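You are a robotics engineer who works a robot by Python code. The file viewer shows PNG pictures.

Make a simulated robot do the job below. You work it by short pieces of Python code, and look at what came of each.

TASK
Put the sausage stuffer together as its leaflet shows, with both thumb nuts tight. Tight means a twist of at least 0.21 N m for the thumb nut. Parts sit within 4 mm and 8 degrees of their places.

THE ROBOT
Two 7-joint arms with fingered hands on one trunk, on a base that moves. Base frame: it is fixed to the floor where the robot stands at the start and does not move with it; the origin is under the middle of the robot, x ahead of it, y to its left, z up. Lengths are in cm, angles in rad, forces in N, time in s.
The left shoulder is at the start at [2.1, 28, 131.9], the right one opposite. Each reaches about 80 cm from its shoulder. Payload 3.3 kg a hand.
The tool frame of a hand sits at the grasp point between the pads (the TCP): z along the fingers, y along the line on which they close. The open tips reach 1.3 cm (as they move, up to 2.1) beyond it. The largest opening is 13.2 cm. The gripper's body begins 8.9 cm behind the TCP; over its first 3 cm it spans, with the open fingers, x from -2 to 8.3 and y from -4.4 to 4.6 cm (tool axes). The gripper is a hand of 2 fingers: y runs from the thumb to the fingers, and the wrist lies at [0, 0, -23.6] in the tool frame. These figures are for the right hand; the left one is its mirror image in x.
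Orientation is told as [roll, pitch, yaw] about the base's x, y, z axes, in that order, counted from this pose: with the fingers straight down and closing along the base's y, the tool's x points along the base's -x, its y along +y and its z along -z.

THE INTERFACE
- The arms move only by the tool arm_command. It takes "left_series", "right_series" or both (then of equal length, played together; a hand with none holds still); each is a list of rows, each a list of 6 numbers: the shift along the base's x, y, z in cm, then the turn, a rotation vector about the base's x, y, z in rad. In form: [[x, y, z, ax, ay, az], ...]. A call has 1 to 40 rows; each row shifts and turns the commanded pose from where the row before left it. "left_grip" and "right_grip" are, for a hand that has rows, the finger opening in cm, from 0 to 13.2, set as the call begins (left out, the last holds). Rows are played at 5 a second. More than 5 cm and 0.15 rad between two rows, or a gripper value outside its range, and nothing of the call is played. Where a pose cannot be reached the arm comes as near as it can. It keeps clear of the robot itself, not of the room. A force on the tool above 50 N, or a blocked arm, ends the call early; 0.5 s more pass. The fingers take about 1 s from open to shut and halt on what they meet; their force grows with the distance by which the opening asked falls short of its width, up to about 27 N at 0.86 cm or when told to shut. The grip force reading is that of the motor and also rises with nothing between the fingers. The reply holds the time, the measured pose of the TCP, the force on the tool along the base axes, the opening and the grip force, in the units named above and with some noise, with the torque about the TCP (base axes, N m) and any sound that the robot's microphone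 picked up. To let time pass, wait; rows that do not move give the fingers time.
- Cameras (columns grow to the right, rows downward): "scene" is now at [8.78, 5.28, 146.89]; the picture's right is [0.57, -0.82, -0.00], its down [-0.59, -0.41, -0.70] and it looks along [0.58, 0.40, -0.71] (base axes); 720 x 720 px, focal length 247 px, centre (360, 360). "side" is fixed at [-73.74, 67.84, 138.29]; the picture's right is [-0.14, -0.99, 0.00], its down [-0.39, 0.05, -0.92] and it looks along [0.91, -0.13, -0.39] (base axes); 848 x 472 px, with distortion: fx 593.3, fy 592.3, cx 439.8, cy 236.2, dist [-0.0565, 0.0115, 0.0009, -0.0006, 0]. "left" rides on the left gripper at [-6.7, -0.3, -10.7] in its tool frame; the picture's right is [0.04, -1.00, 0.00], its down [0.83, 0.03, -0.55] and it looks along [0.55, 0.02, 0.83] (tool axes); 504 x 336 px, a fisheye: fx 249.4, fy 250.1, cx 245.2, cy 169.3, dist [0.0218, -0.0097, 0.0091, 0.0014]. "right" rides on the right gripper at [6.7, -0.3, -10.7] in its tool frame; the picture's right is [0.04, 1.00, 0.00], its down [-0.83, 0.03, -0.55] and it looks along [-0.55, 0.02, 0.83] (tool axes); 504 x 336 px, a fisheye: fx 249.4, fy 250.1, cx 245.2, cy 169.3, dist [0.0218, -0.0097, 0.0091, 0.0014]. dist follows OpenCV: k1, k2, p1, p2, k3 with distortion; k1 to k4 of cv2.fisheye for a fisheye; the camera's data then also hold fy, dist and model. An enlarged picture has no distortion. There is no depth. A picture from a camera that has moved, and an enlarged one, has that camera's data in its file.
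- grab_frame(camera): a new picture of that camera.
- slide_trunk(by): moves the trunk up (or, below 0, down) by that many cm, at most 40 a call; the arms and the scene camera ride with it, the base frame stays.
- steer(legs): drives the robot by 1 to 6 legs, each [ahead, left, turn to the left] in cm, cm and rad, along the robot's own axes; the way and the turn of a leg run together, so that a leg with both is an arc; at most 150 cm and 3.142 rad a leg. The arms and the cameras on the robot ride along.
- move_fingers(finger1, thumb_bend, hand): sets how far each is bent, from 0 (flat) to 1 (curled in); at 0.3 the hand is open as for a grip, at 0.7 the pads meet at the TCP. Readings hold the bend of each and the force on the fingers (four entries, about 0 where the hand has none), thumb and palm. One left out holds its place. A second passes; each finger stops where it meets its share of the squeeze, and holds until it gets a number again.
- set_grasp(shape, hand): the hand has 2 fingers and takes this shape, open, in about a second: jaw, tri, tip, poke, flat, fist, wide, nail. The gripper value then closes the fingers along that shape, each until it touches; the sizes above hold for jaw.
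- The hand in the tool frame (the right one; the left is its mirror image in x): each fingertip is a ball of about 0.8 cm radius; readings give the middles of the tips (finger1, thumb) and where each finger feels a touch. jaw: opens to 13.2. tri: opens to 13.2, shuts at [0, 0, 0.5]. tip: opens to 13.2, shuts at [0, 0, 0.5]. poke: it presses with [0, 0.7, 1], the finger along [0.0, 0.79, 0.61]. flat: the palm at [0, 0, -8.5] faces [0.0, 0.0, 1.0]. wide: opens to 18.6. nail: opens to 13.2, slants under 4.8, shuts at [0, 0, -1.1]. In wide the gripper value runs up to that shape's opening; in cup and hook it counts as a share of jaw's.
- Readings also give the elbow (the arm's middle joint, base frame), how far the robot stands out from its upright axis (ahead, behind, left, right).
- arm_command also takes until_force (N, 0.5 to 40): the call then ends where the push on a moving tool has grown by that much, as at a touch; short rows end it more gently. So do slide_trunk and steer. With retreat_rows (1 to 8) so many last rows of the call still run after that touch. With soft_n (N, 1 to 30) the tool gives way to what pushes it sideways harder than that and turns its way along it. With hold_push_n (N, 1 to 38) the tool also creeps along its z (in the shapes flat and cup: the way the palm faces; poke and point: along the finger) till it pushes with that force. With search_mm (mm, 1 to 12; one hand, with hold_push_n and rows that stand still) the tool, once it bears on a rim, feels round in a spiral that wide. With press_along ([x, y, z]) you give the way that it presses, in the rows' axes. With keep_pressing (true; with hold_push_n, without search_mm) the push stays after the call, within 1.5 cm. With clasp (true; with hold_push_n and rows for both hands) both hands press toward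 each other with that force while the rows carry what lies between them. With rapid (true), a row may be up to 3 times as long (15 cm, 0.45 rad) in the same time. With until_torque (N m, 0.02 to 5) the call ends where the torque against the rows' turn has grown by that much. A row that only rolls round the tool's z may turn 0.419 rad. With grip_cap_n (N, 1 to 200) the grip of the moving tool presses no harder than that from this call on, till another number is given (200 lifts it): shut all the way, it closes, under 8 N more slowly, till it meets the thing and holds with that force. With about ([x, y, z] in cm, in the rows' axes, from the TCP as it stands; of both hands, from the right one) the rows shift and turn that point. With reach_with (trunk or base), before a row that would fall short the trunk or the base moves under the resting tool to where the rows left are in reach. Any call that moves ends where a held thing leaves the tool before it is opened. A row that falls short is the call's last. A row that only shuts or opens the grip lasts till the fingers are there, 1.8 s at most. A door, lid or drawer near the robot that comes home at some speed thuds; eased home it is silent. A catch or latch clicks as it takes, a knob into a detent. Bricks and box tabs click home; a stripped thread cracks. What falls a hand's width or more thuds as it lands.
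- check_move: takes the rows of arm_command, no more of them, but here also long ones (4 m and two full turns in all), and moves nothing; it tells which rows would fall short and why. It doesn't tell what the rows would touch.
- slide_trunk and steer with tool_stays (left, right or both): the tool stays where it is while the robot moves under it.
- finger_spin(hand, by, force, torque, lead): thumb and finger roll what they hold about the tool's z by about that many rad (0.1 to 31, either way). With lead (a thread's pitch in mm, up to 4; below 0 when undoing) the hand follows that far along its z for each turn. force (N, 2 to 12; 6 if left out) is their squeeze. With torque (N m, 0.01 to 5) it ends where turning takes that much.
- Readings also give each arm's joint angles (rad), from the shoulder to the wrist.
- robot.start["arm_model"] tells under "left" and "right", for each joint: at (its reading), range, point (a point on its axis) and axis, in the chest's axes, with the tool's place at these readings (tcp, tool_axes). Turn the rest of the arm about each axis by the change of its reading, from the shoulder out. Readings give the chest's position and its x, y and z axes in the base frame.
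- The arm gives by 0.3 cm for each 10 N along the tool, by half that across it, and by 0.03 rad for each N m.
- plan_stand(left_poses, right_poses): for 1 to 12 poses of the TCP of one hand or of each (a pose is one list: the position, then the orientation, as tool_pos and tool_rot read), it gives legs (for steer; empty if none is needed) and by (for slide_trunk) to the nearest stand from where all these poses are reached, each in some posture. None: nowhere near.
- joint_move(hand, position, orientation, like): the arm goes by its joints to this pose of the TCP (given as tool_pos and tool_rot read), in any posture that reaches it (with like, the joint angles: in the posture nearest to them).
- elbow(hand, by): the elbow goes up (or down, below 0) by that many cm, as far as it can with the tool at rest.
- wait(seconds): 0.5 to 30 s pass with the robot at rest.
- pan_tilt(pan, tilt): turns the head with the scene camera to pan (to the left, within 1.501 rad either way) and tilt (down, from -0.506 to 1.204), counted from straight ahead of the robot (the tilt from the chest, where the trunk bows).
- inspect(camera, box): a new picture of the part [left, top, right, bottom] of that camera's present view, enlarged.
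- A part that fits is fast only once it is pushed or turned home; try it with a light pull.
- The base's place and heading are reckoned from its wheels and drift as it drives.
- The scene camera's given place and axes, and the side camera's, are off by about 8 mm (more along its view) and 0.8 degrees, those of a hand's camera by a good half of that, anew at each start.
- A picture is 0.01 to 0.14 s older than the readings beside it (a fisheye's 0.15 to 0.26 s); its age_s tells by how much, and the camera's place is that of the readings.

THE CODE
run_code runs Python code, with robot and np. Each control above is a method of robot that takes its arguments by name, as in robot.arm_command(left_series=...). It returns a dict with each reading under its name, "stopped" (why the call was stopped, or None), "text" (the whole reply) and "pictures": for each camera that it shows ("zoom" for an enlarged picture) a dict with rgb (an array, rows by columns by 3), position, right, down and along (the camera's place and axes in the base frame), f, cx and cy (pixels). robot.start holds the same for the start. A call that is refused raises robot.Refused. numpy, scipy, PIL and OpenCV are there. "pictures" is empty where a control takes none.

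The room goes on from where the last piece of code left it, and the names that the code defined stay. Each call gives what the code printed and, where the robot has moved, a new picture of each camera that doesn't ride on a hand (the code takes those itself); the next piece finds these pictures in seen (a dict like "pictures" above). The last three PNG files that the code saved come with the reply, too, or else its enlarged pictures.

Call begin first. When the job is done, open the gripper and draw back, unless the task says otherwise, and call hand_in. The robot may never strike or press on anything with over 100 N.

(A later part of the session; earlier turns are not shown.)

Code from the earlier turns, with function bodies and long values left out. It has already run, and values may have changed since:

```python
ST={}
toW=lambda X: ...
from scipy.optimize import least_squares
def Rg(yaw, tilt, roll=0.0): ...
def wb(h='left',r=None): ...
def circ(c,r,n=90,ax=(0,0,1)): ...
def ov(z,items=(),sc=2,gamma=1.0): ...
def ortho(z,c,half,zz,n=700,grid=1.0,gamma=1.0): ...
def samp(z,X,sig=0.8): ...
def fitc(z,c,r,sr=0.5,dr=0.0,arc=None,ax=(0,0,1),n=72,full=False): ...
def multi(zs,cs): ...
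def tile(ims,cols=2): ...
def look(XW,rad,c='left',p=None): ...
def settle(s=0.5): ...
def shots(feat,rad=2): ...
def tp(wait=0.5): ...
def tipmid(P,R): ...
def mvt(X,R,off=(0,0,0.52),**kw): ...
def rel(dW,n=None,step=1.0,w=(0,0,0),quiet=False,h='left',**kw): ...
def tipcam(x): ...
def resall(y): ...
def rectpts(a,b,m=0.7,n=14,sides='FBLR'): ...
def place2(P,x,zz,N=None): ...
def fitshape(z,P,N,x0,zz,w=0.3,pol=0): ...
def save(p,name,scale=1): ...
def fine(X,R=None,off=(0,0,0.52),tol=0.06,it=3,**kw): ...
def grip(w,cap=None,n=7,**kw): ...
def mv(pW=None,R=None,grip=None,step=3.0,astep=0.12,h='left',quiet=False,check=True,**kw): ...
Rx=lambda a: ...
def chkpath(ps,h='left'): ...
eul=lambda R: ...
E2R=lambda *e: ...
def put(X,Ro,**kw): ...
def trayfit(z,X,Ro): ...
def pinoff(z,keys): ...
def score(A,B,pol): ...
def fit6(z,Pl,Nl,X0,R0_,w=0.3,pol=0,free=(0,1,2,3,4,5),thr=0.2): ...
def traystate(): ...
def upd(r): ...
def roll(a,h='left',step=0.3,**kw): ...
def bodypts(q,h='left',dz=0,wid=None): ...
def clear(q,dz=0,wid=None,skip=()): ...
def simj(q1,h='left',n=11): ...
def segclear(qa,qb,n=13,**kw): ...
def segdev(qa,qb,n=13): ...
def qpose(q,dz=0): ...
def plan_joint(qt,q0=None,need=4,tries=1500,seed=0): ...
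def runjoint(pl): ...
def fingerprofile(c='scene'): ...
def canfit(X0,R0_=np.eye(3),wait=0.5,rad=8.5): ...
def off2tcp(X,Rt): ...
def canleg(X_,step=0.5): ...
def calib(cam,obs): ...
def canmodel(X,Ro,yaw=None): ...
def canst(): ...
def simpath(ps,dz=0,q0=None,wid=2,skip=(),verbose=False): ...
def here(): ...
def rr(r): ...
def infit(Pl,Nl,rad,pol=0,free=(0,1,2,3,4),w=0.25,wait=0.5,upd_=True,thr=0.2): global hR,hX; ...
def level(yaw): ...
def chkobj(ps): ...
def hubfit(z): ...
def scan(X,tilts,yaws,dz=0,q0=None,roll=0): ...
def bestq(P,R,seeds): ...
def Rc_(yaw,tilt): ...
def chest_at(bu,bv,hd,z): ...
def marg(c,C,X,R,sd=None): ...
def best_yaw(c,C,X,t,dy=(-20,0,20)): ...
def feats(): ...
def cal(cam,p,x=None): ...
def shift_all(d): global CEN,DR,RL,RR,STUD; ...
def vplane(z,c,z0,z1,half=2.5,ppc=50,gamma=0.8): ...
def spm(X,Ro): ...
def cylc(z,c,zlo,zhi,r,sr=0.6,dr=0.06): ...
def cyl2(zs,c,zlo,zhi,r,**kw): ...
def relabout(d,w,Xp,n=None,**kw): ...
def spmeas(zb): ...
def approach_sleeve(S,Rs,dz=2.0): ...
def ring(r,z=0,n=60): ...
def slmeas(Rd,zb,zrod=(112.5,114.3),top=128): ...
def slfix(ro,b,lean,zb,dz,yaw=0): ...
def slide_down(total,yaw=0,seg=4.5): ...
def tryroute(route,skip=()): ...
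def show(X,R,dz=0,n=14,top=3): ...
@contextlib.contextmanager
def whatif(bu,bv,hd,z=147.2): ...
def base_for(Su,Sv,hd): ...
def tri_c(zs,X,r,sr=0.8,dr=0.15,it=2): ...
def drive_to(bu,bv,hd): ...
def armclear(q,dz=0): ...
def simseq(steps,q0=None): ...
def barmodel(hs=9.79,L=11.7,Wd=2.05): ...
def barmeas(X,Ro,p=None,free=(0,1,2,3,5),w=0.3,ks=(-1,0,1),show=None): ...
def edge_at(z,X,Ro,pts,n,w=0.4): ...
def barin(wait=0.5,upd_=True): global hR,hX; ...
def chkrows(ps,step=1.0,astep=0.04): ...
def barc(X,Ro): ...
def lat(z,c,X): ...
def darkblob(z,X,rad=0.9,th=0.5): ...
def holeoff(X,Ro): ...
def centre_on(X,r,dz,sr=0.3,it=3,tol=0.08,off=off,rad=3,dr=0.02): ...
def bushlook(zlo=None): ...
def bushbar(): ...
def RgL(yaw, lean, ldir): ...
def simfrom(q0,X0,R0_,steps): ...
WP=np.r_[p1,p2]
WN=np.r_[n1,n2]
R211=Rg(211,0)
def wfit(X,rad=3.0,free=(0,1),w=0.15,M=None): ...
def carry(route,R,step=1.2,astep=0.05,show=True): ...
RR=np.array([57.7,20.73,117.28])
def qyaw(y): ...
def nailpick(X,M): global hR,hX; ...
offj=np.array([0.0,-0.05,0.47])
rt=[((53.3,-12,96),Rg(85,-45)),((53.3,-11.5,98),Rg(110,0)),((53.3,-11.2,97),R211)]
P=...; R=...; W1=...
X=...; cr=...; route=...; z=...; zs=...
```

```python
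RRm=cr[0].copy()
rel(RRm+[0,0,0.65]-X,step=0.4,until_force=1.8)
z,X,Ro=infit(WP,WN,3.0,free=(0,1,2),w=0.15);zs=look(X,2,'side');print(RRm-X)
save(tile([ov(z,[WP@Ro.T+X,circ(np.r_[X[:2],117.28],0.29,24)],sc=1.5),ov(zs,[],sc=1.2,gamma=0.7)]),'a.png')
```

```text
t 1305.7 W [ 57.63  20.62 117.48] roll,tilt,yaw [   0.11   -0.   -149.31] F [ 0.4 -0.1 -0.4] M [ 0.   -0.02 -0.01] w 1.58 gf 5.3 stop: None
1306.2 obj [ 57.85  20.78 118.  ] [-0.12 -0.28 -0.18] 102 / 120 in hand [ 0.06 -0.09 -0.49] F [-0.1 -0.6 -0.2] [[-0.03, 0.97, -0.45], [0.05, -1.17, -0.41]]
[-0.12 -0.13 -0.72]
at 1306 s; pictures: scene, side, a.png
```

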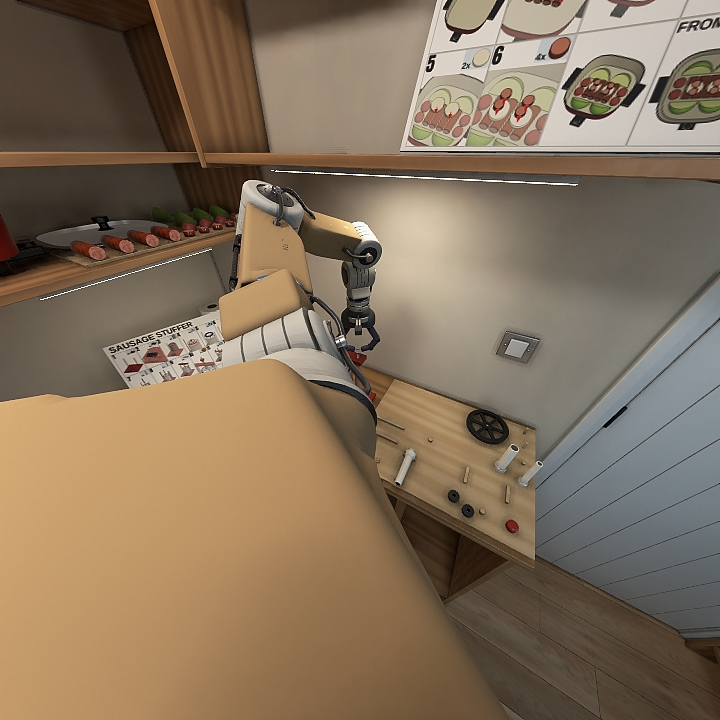

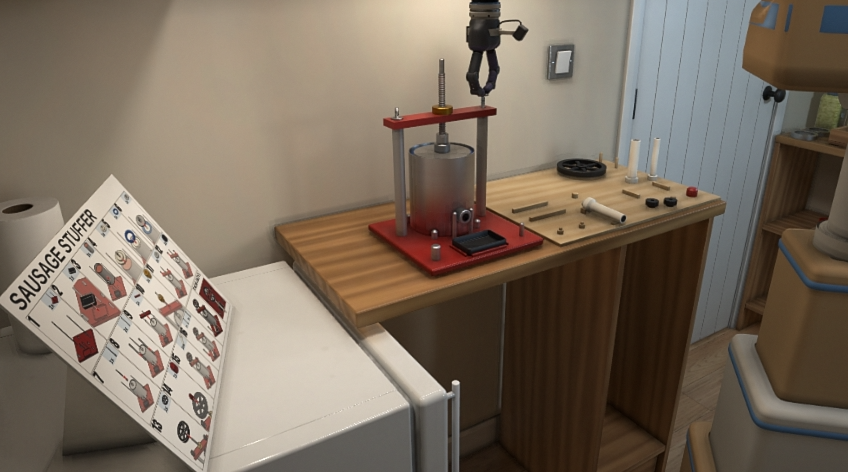

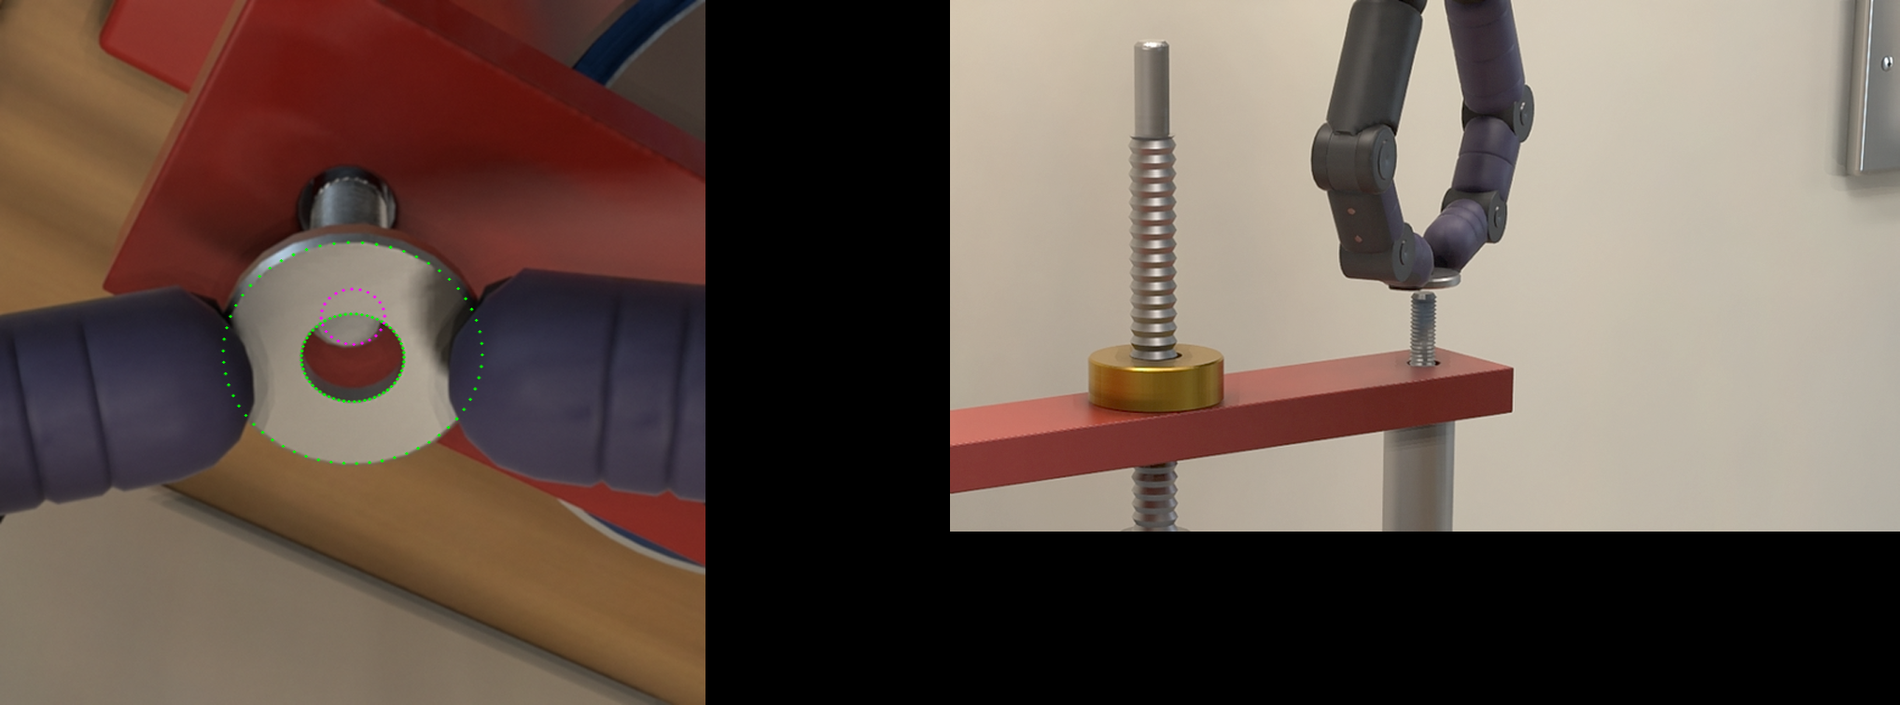

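```python
r=rel([0,-0.03,-1.1],step=0.1,until_force=1.5)
if not r['stopped']: r=rel([0,0,-1.8],step=0.12,until_force=1.8)
if toW(ST['left_tool_pos'])[2]<115.4:
    grip(3.2,n=6);rel([0,0,3.3],step=0.7)
    X=np.array([57.72,20.7,115.45]);z,X,P,R=wfit(X)
else: z,X,Ro=infit(WP,WN,3.0,free=(0,1,2),w=0.15)
zs=look(X,2,'side')
save(tile([ov(z,[WP+X],sc=1.5),ov(zs,[],sc=1.2,gamma=0.7)]),'a.png')
```

```text
t 1309.0 W [ 57.53  20.53 116.4 ] roll,tilt,yaw [   0.11   -0.   -149.31] F [-0.5  0.6  0.2] M [-0.   -0.01  0.  ] w 1.58 gf 5.2 stop: None
t 1312.2 W [ 57.75  20.64 115.07] roll,tilt,yaw [   0.11   -0.   -149.31] F [ 0.5 -0.  -1.1] M [-0.01  0.03  0.  ] w 1.58 gf 4.4 stop: stopped in row 13 (left hand): the force on the tool changed by as much as was asked; the commanded pose now lies on the row's line, as far along as the tool got
t 1314.3 W [ 57.75  20.64 115.08] roll,tilt,yaw [   0.11   -0.   -149.31] F [ 0.2 -0.2  0.3] M [-0.01  0.   -0.01] w 2.99 gf 0.0 stop: None
  fingers [0.0, 0.0, 0.0, 0.0, 0.0, 0.1] [[-0.02, 2.41, -1.12], [-0.02, -2.46, -1.13]]
t 1315.7 W [ 57.62  20.59 118.33] roll,tilt,yaw [   0.11   -0.06 -149.31] F [-1.1 -0.4  0. ] M [-0.02 -0.02  0.01] w 2.99 gf 0.0 stop: None
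washer [ 57.82  20.8  115.45] 91 tool [ 0.11 -0.16  2.77]
at 1316 s; pictures: scene, side, a.png
```

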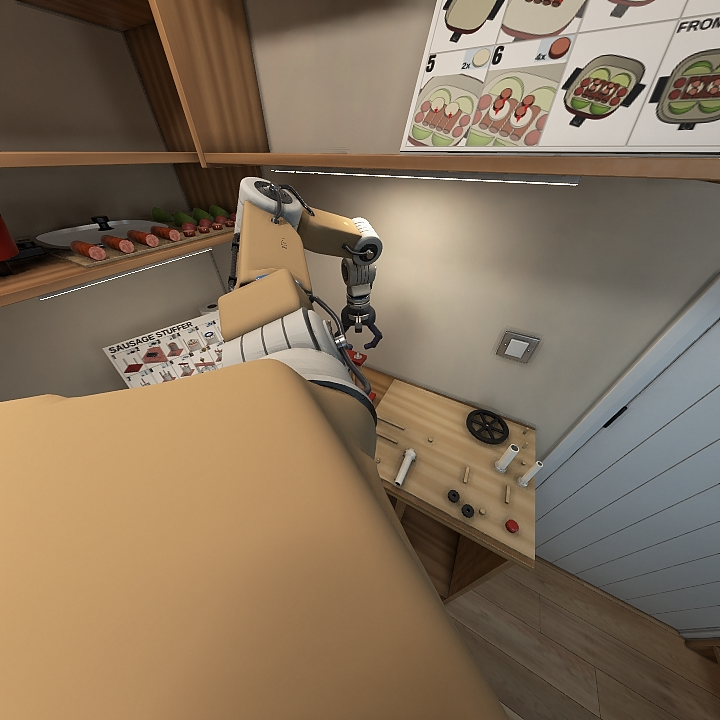

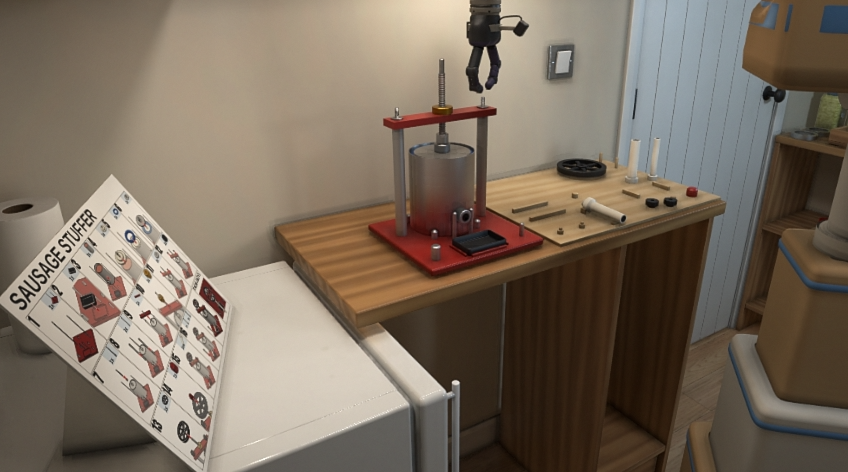

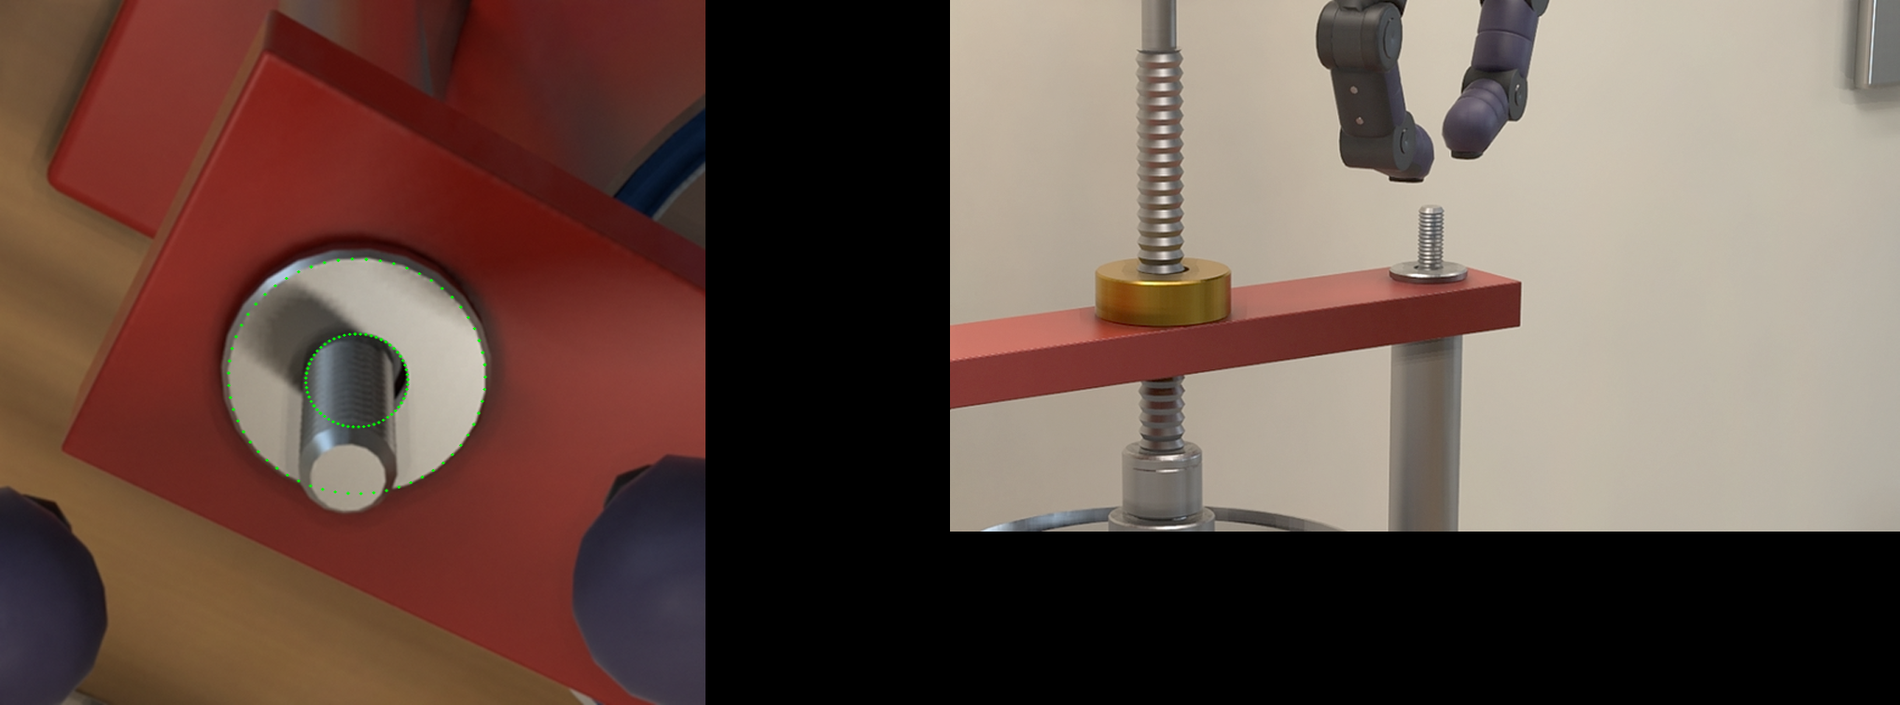

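```python
rel([0,0,1.0],quiet=True)
R240=Rg(240,0)
rt=[((49.5,20.6,119.2),R211),((44.5,20,110),R211),((43,15,102),R211),((43,2,99),R211),((42.8,-16.7,98),R240)]
if chkrows(rt,step=2.2,astep=0.1):
    carry(rt,None,step=2.2,astep=0.1)
    r=upd(robot.set_grasp(shape='jaw',hand='left'));grip(4.4,cap=200,n=8)
    N1=np.array([42.8,-16.7,92.3]);mvt(N1+[0,0,2.0],R240,off=offj,step=1.0)
    P,R=tp(0.5);z=look(N1,3.2);c=fitc(z,N1,0.425,sr=0.6,dr=0.05);print(c)
    save(ov(z,[circ(c[0],c[1],36),circ(c[0],1.5,72)],sc=2,gamma=0.5),'a.png')
```

```text
30 rows: every row is in reach
t 1318.5 W [ 49.5   20.89 119.17] roll,tilt,yaw [   0.29    0.29 -148.8 ] F [ 0.2 -0.1  0.3] M [0. 0. 0.] w 2.99 gf 0.0 stop: None
q [ 0.59  2.11 -1.06  2.   -1.03  0.25  1.43] margin [1.74 0.45 1.5  0.51 0.43 1.76 1.57] elbow [ 33.31  29.85 158.85] chest z 147.37
t 1320.0 W [ 44.65  19.87 110.  ] roll,tilt,yaw [   0.11   -0.17 -148.91] F [0.3 0.4 0.3] M [ 0.   -0.02  0.03] w 2.99 gf 0.1 stop: None
q [ 0.61  1.99 -1.41  2.13 -0.76 -0.06  1.5 ] margin [1.76 0.58 1.16 0.39 0.71 1.94 1.51] elbow [ 34.84  30.15 155.2 ] chest z 147.37
t 1321.3 W [ 42.91  14.83 102.04] roll,tilt,yaw [  -0.4    -0.11 -148.91] F [-0.3 -0.1  0. ] M [0.   0.03 0.  ] w 2.99 gf 0.1 stop: None
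q [ 0.55  1.68 -1.46  2.06 -0.7  -0.29  1.6 ] margin [1.7  0.89 1.11 0.46 0.76 1.72 1.4 ] elbow [ 39.67  27.75 148.08] chest z 147.36
t 1323.0 W [43.16  2.08 99.1 ] roll,tilt,yaw [  -0.06    0.11 -149.37] F [-0.  -0.3 -0.3] M [-0.03  0.03 -0.01] w 2.99 gf 0.0 stop: None
q [ 0.69  1.25 -1.32  1.94 -1.07 -0.44  1.88] margin [1.84 1.31 1.24 0.57 0.39 1.56 1.12] elbow [ 43.46  20.52 139.06] chest z 147.4
t 1325.9 W [ 42.66 -16.59  98.1 ] roll,tilt,yaw [   0.      0.11 -119.69] F [0.2 0.6 0.1] M [-0.01  0.    0.02] w 2.99 gf 0.0 stop: None
q [ 0.95  0.65 -1.36  1.47 -1.32 -0.46  2.56] margin [2.01 1.05 1.21 1.05 0.15 1.55 0.44] elbow [ 44.01   3.33 133.65] chest z 147.4
t 1330.1 W [ 42.66 -16.58  98.1 ] roll,tilt,yaw [   0.11    0.11 -119.69] F [-0.2  0.4  0.7] M [ 0.02 -0.01  0.02] w 4.4 gf 0.0 stop: None
  fingers [0.1, 0.1, 0.0, 0.0, 0.0, 0.0] [[0.05, 3.05, 0.46], [-0.04, -2.98, 0.52]]
t 1331.5 W [ 42.82 -16.76  94.67] roll,tilt,yaw [  -0.06    0.06 -120.21] F [-0.3  0.6 -0.7] M [-0.02 -0.    0.02] w 4.4 gf 0.1 stop: None
(array([ 42.49, -16.79,  92.3 ]), 0.426, 64)
at 1332 s; pictures: scene, side, a.png
```

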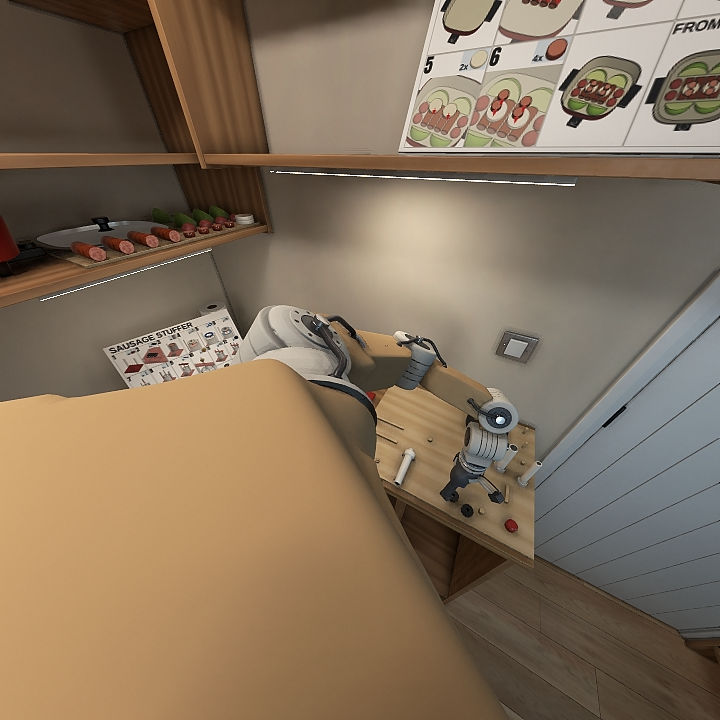

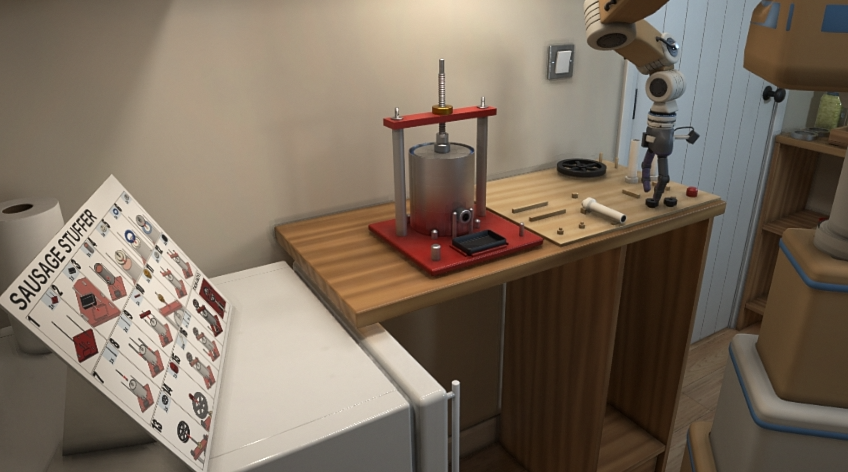

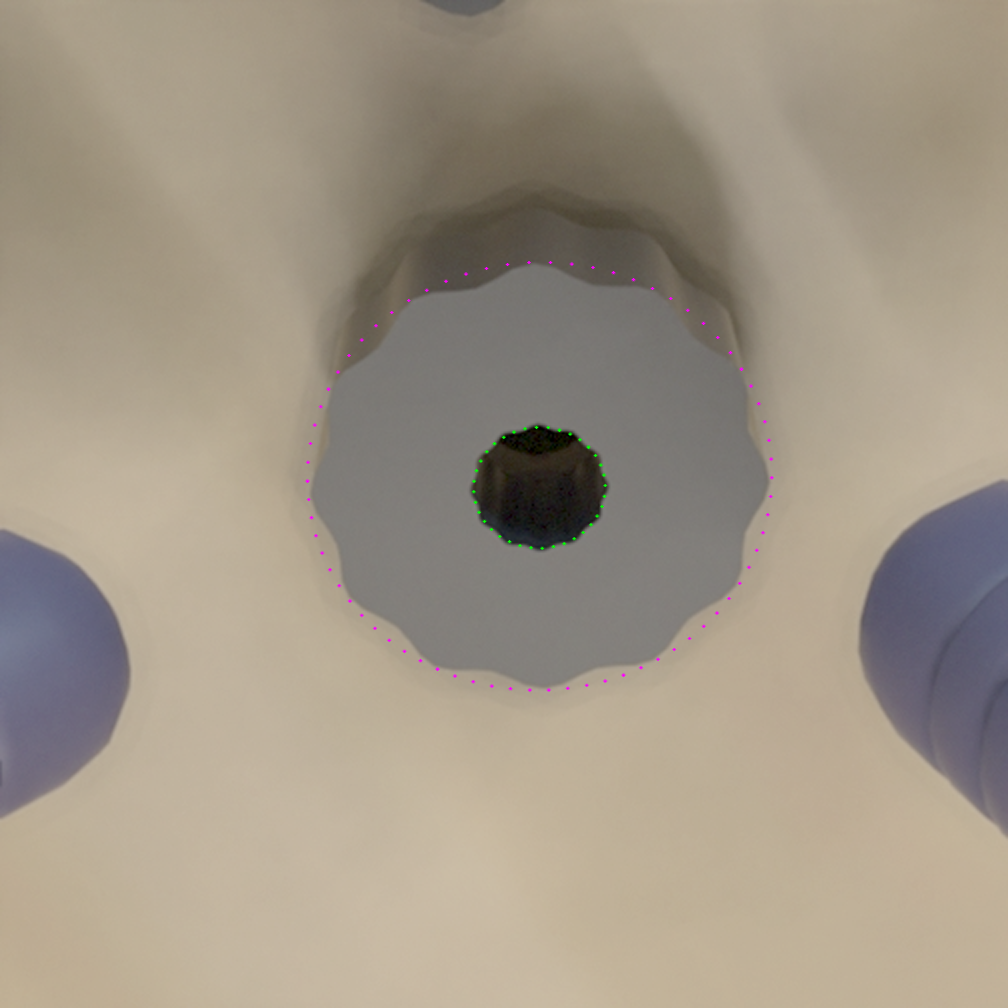

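```python
N1=c[0].copy()
th=np.radians(np.arange(0,360,2.0));E=np.c_[np.cos(th),np.sin(th),0*th];s_=np.linspace(1.25,1.6,71)
Y=N1+E[:,None]*s_[None,:,None];A,_=samp(z,Y+E[:,None]*0.015);B,_=samp(z,Y-E[:,None]*0.015);rr_=s_[np.linalg.norm(A-B,axis=-1).argmax(1)]
def f(x): return x[0]+x[1]*np.cos(12*(th-x[2]))+x[3]*np.cos(24*(th-x[2]))+x[4]*np.cos(th)+x[5]*np.sin(th)-rr_
t=least_squares(f,[1.43,0.05,0,0,0,0],loss='cauchy',f_scale=0.01);print(np.round(t.x,4),np.degrees(t.x[2]),np.median(np.abs(t.fun)))
nx=t.x.copy()
a=np.radians(np.arange(0,360,2.5));rN=nx[0]+nx[1]*np.cos(12*a)+nx[3]*np.cos(24*a);Pt=np.c_[rN*np.cos(a),rN*np.sin(a),0*a]
T=np.roll(Pt,-1,0)-np.roll(Pt,1,0);Nt=np.c_[T[:,1],-T[:,0],0*a];Nt/=np.linalg.norm(Nt,axis=1)[:,None]
NP=np.r_[Pt,circ([0,0,0],0.425,36)];NN=np.r_[Nt,circ([0,0,0],1,36)]
RN=E2R(0,0,np.degrees(nx[2]))
X,Ro,n=fit6(z,NP,NN,N1,RN,w=0.1,free=(0,1,2,5));print(X,eul(Ro),n)
X2,Ro2,n=fit6(z,NP,NN,X,Ro,w=0.08);print(X2,eul(Ro2),n)
R225=Rg(225,0)
mvt(X-[0,0,0.55]+[0,0,0.9],R225,off=offj,step=0.5,astep=0.08,until_force=2.5)
for i in range(3):
    P,R=tp(0.5);z=look(X,3.2);X,Ro,n=fit6(z,NP,NN,X,Ro,w=0.2,free=(0,1,2,5));d=X-[0,0,0.52]-(P+R@offj);print(X,n,d)
    if np.abs(d).max()<0.08 or i==2: break
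    r=rel(d,step=0.2,until_force=2)
    if r['stopped']: break
zs=look(X,2,'side');z1=look(X,2,'scene')
save(tile([ov(z,[NP@Ro.T+X],sc=1.5,gamma=0.6),ov(z1,[],sc=1.05,gamma=0.6),ov(zs,[],sc=1,gamma=0.6)]),'a.png')
```

```text
[ 1.44  0.04 -0.02 -0.   -0.   -0.  ] -1.0976752293415841 0.0027997552063748765
[ 42.49 -16.79  92.3 ] [ 0.    0.   -1.09] 167
[ 42.49 -16.79  92.29] [ 0.18 -0.09 -1.11] 167
t 1333.3 W [ 42.41 -16.87  93.04] roll,tilt,yaw [  -0.23   -0.29 -135.1 ] F [0.1 0.6 0.6] M [-0.03 -0.01 -0.01] w 4.4 gf 0.0 stop: None
[ 42.53 -16.85  92.41] 165 [ 0.   -0.06 -0.81]
t 1335.2 W [ 42.6  -16.94  92.28] roll,tilt,yaw [  -0.23   -0.29 -134.99] F [-0.1 -1.3  0.8] M [ 0.02  0.02 -0.02] w 4.4 gf 0.0 stop: None
[ 42.67 -16.82  92.18] 164 [-0.02  0.02 -0.01]
at 1336 s; pictures: scene, side, a.png
```

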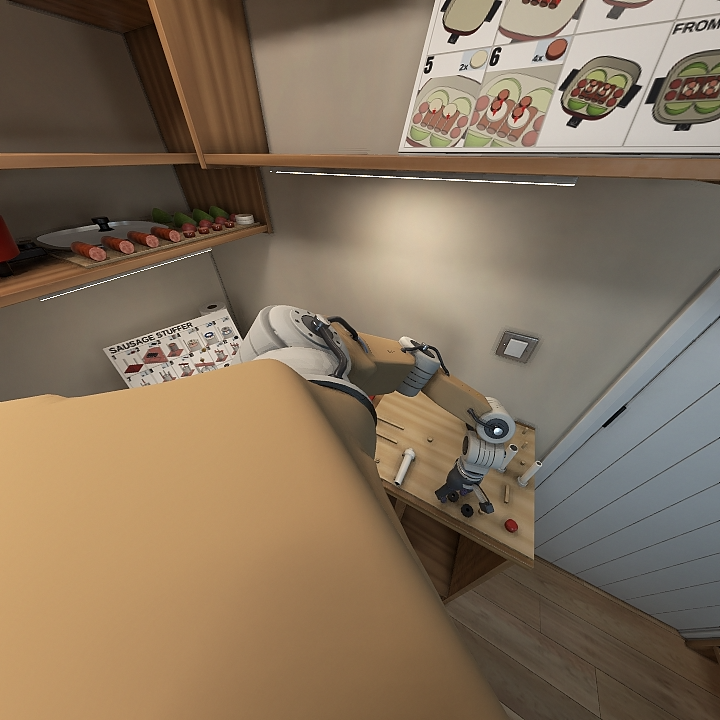

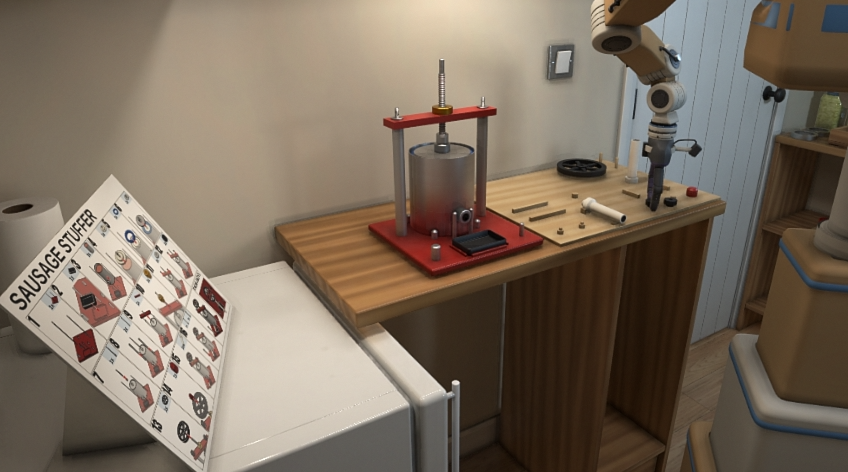

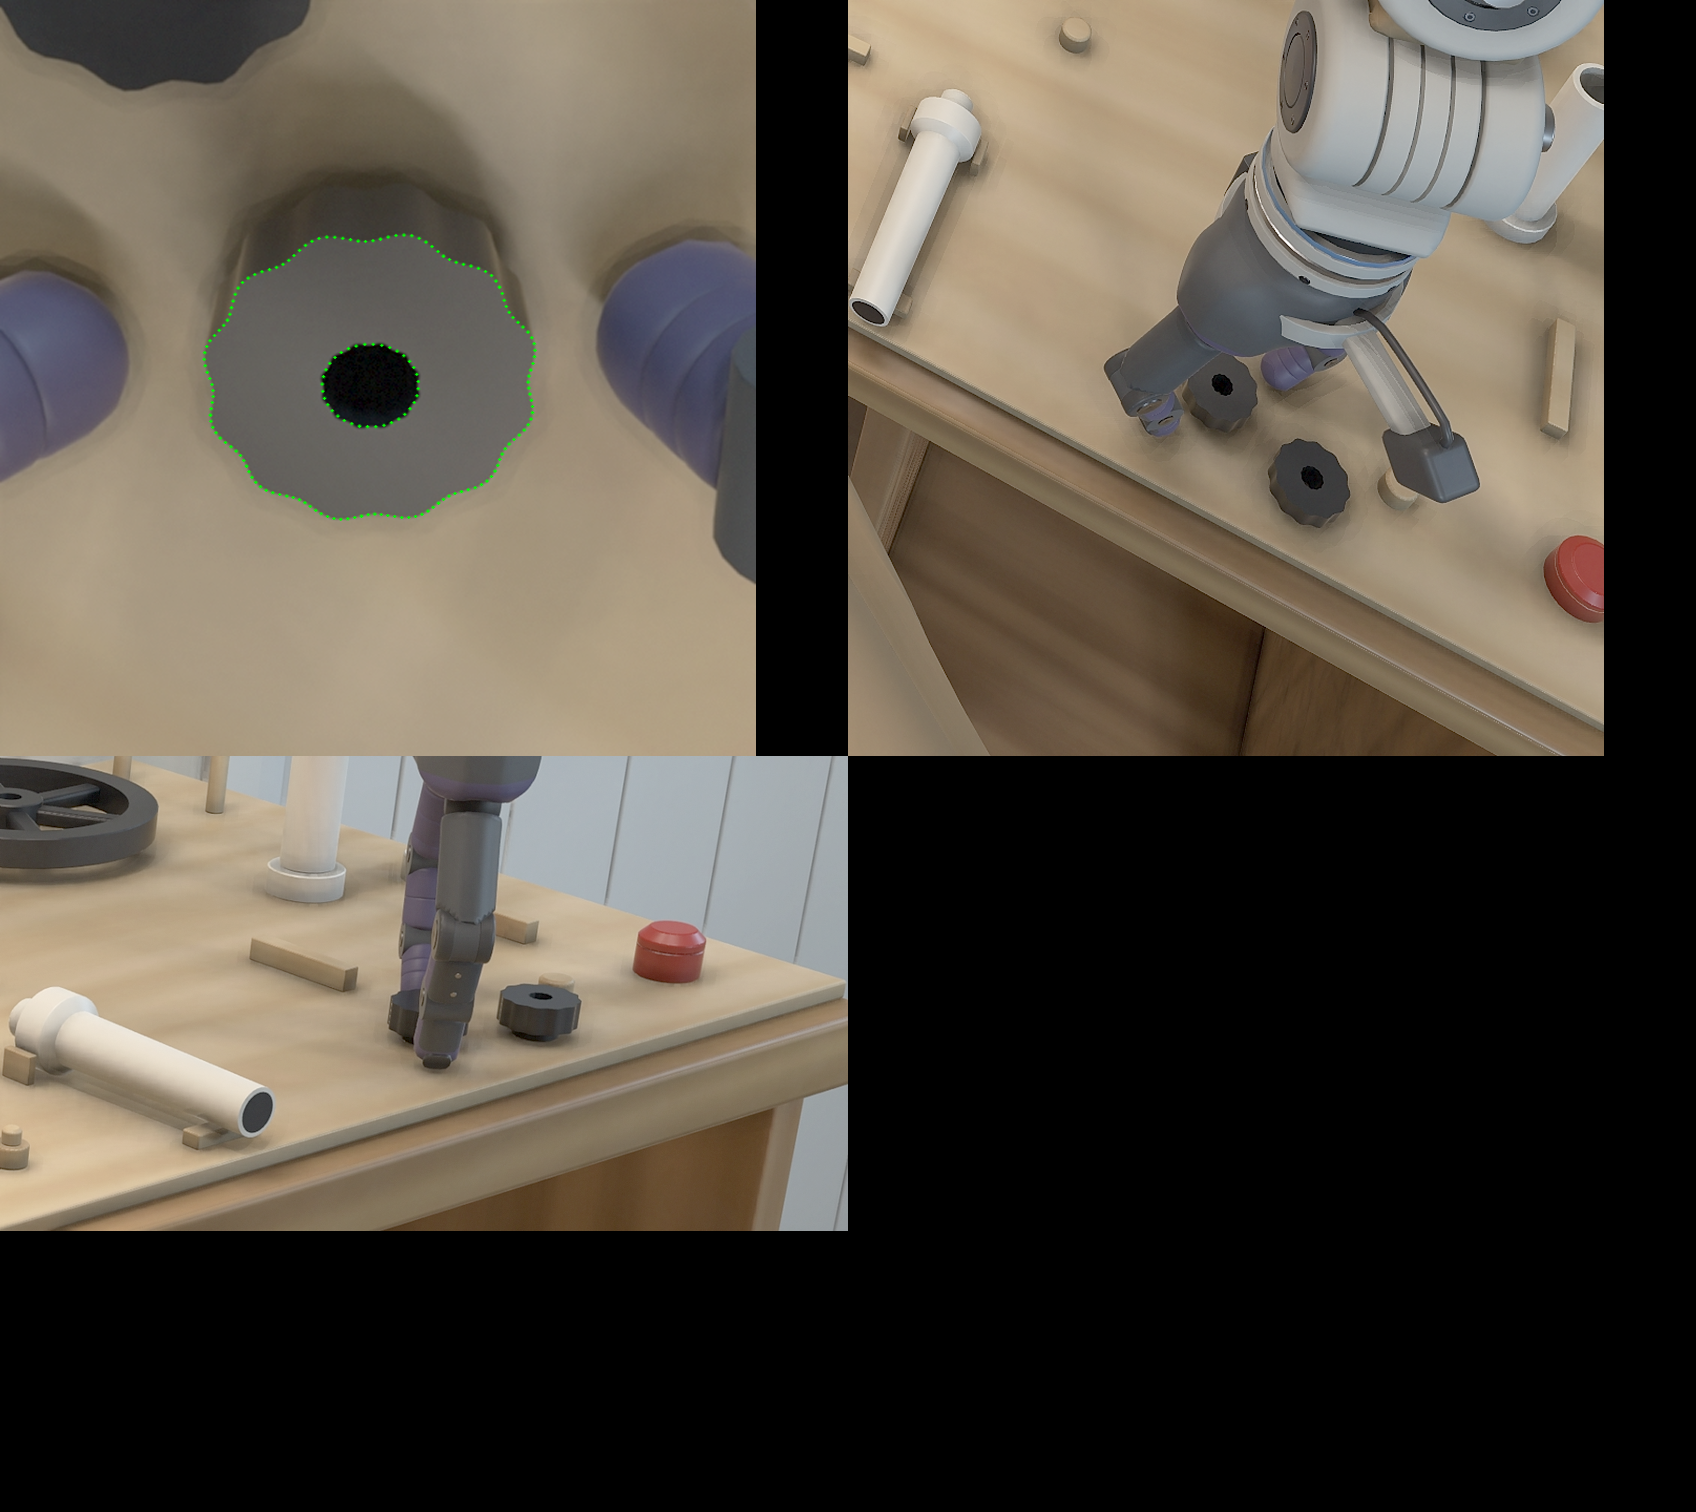

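```python
grip(0.0,cap=10,n=10);print(ST.get('left_touch'))
hX=R.T@(X-P);hR=R.T@Ro;F6=(0,1,2,3,4,5)
z,X,Ro=infit(NP,NN,3.2,free=F6,w=0.15)
rel([0,0,1.5],n=4)
z,X,Ro=infit(NP,NN,3.2,free=F6,w=0.15);settle(2);z,X,Ro=infit(NP,NN,3.2,free=F6,w=0.15);print(ST['left_width'])
zs=look(X,2,'side')
save(tile([ov(z,[NP@Ro.T+X],sc=1.5,gamma=0.6),ov(zs,[],sc=1.2,gamma=0.6)]),'a.png')
```

```text
t 1338.7 W [ 42.62 -16.93  92.29] roll,tilt,yaw [  -0.23   -0.29 -134.99] F [ 0.4  0.  -0.8] M [ 0.    0.01 -0.01] w 2.59 gf 10.3 stop: None
  fingers [8.5, 0.0, 0.0, 0.0, 8.4, 0.0] [[-0.05, 2.1, 0.54], [0.05, -2.03, 0.39]]
[[0.08, 1.48, 0.46], [-0.12, -1.39, 0.43]]
1339.2 obj [ 42.77 -16.96  92.23] [-0.04 -0.04 -0.81] 173 / 180 in hand [-0.02  0.09 -0.09] F [-1.1  0.   0.5] [[-0.01, 1.61, 0.56], [-0.03, -1.37, 0.52]]
t 1340.4 W [ 42.56 -16.87  93.89] roll,tilt,yaw [  -0.11   -0.29 -134.99] F [-0.4 -0.5  0.2] M [-0.01  0.   -0.01] w 2.59 gf 9.9 stop: None
1340.9 obj [ 42.75 -16.94  93.86] [-0.13 -0.02 -0.8 ] 168 / 180 in hand [-0.02  0.09 -0.09] F [ 0.7 -0.2  0.7] [[0.02, 1.45, 0.54], [-0.01, -1.4, 0.44]]
1343.4 obj [ 42.74 -16.95  93.85] [-0.12 -0.   -0.81] 168 / 180 in hand [-0.02  0.09 -0.09] F [0.3 0.3 0.2] [[0.08, 1.55, 0.52], [0.03, -1.41, 0.38]]
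2.59
at 1343 s; pictures: scene, side, a.png
```

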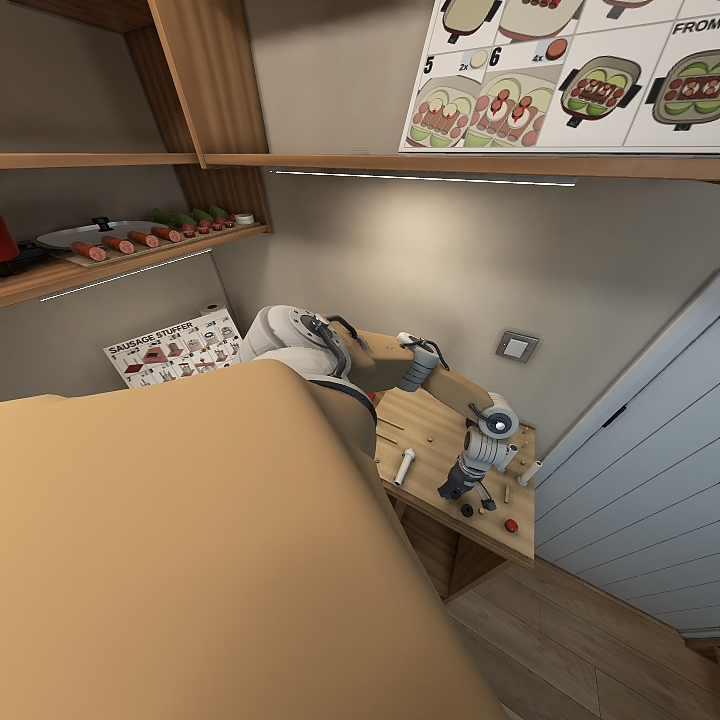

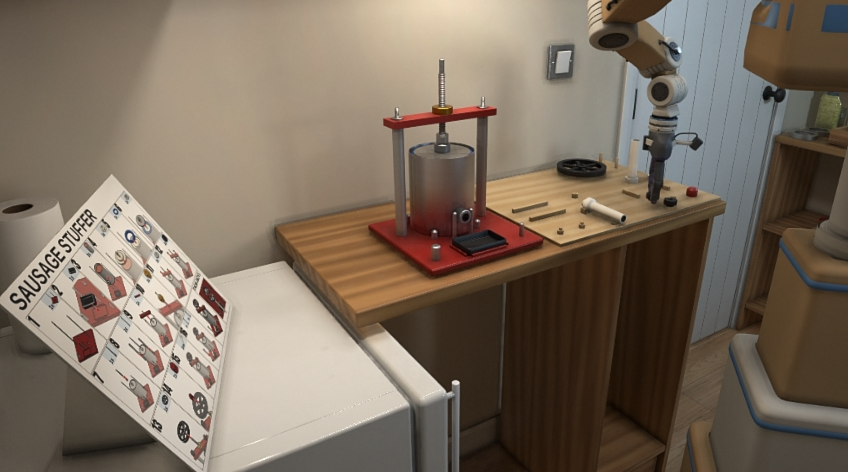

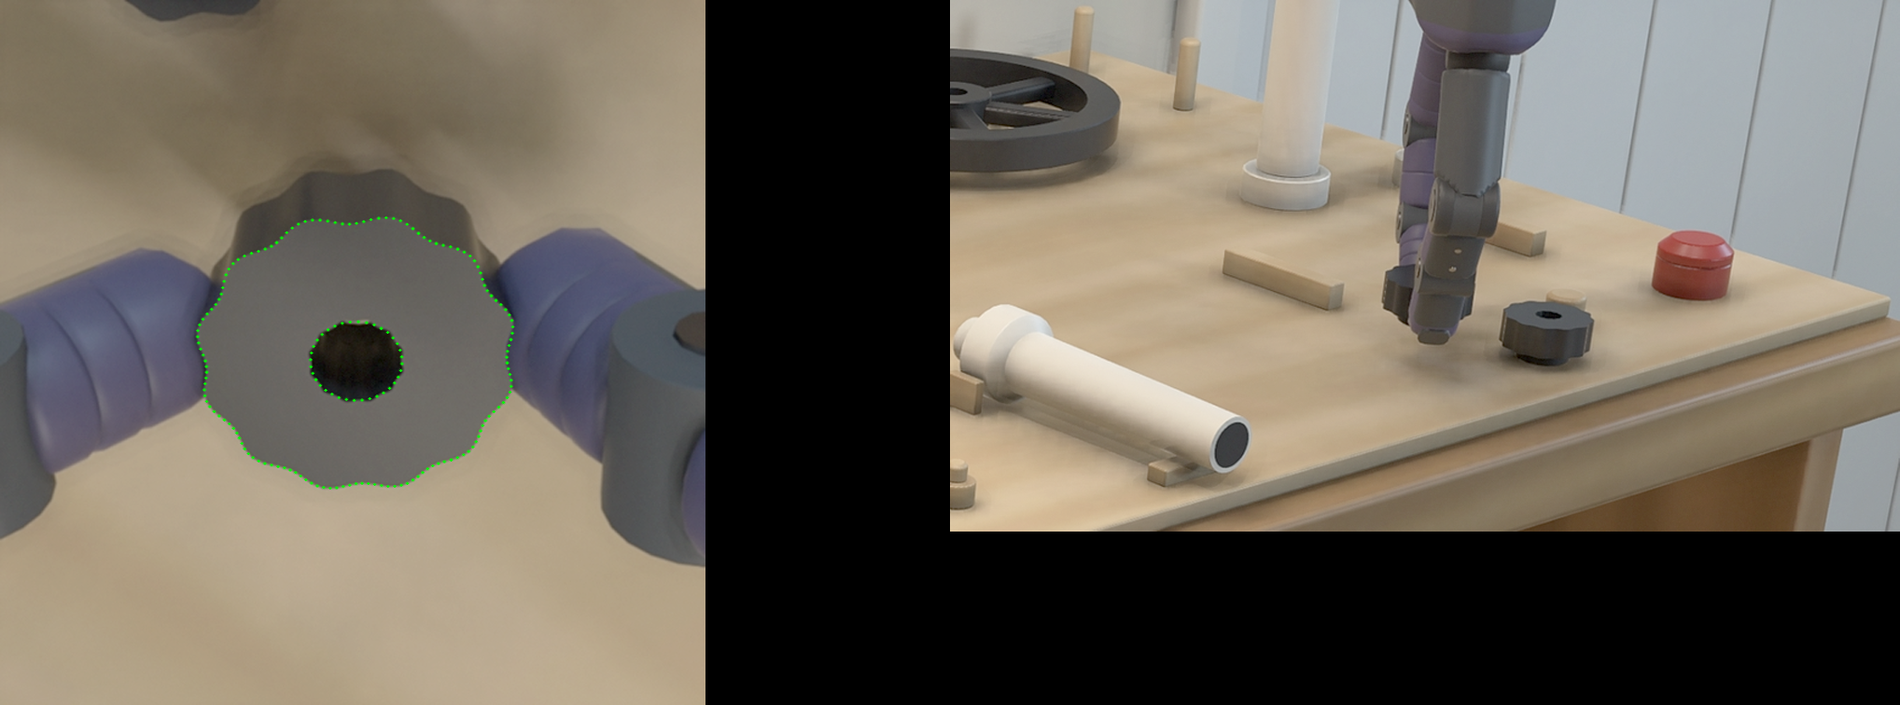

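```python
route=[(43,-12,97),(43.5,2,99),(43.3,15,102)]
if chkrows([(X,R225) for X in route],step=1.4):
    carry(route,R225,step=1.4)
    route=[(44.5,20,110),(50,20.6,119.6),(58.5,21.5,119.7)]
    if chkrows([(X,R225) for X in route],step=1.3):
        carry(route,R225,step=1.3)
        z,X,Ro=infit(NP,NN,3.8,free=F6,w=0.15)
        cr=fitc(z,RR,0.29,sr=0.3,dr=0.02);print('rod',cr);zs=look(X,2,'side')
        save(tile([ov(z,[NP@Ro.T+X,circ(cr[0],0.29,24)],sc=1.5,gamma=0.7),ov(zs,[circ(X,1.48,48),circ(cr[0],0.29,24)],sc=1.2,gamma=0.7)]),'a.png')
```

```text
26 rows: every row is in reach
t 1345.0 W [ 42.97 -12.32  96.81] roll,tilt,yaw [   0.29   -0.23 -134.93] F [ 0.3 -0.5  0.5] M [-0.01 -0.04 -0.04] w 0.2 gf 0.1 stop: stopped in row 5 (left hand): the held thing left the tool; the commanded pose is now the measured one
Traceback (most recent call last):
  File "code232", line 3, in <module>
    carry(route,R225,step=1.4)
    ~~~~~^^^^^^^^^^^^^^^^^^^^^
  File "code203", line 5, in carry
    mv(np.array(X,float),Rn,step=step,astep=astep)
    ~~^^^^^^^^^^^^^^^^^^^^^^^^^^^^^^^^^^^^^^^^^^^^
  File "code42", line 13, in mv
    if r['stopped'] and 'until_force' not in kw: raise Short(r['stopped'])
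                                                 ^^^^^^^^^^^^^^^^^^^^^^^^^
Short: stopped in row 5 (left hand): the held thing left the tool; the commanded pose is now the measured one
at 1345 s; pictures: scene, side
```

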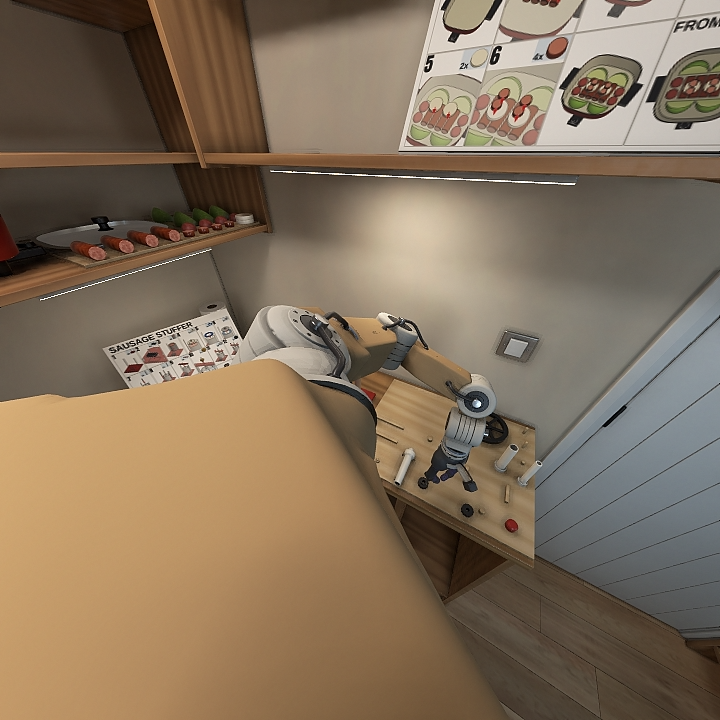

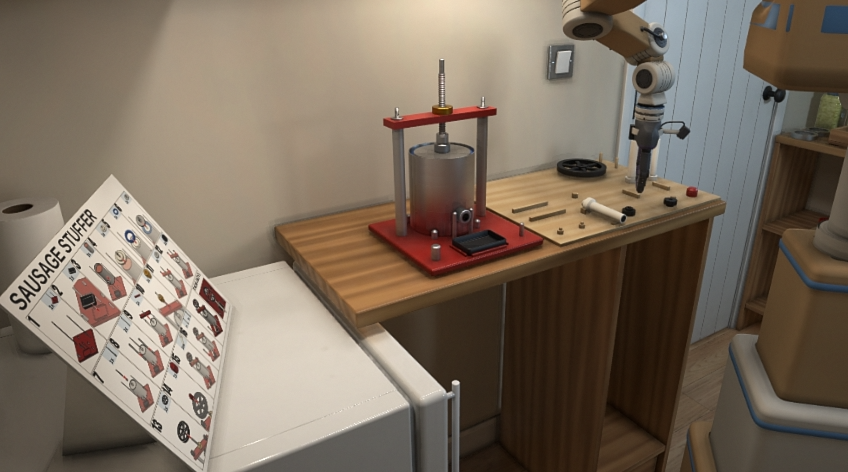

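```python
settle(1.0);wb('left');print(ST['text'][:600])
z1=look(np.array([42,-7.5,91.5]),5,'scene');zs=look(np.array([42,-7.5,91.5]),3,'side');z=look(np.array([42,-7.5,91.5]),6)
save(tile([ov(z1,[],sc=1.1,gamma=0.6),ov(zs,[],sc=1.1,gamma=0.6),ov(z,[],sc=1.5,gamma=0.6),ortho(z1,(42,-7),7,91.5,n=700,gamma=0.6)]),'a.png')
```

```text
t 1346.0 W [ 42.98 -12.29  96.81] roll,tilt,yaw [   0.29   -0.23 -134.93] F [-0.8  0.5  0. ] M [0.   0.01 0.04] w 0.01 gf 10.0 stop: None
t: 1346.0
left_tool_pos: [44.23, 6.48, 96.81]
left_tool_rot: [0.005, 0.004, -1.931]
left_ft_force: [-0.9, 0.1, 0.0]
left_mean force: [-0.15, -0.1, -0.08]
left_moment: [0.0, 0.01, 0.04]
left_width: 0.01
left_grasp_force: 10.0
left_shape: jaw
left_bend: [0.71, 0.7]
left_finger forces: [0.0, 0.0, 0.0, 0.0, 0.0, 0.0]
left_fingertips: [[0.08, 0.59, 0.53], [-0.06, -0.62, 0.48]]
left_joint angles: [0.93, 0.778, -1.438, 1.583, -1.222, -0.452, 2.283]
left_elbow: [37.86, 24.58, 134.36]
right_tool_pos: [19.66, -53.32, 122.84]
right_tool_rot: [0.001, -0.297, -0.373]
right_ft_force: [0.5, 0.4, -0.5]
right_
at 1346 s; pictures: scene, side, a.png
```

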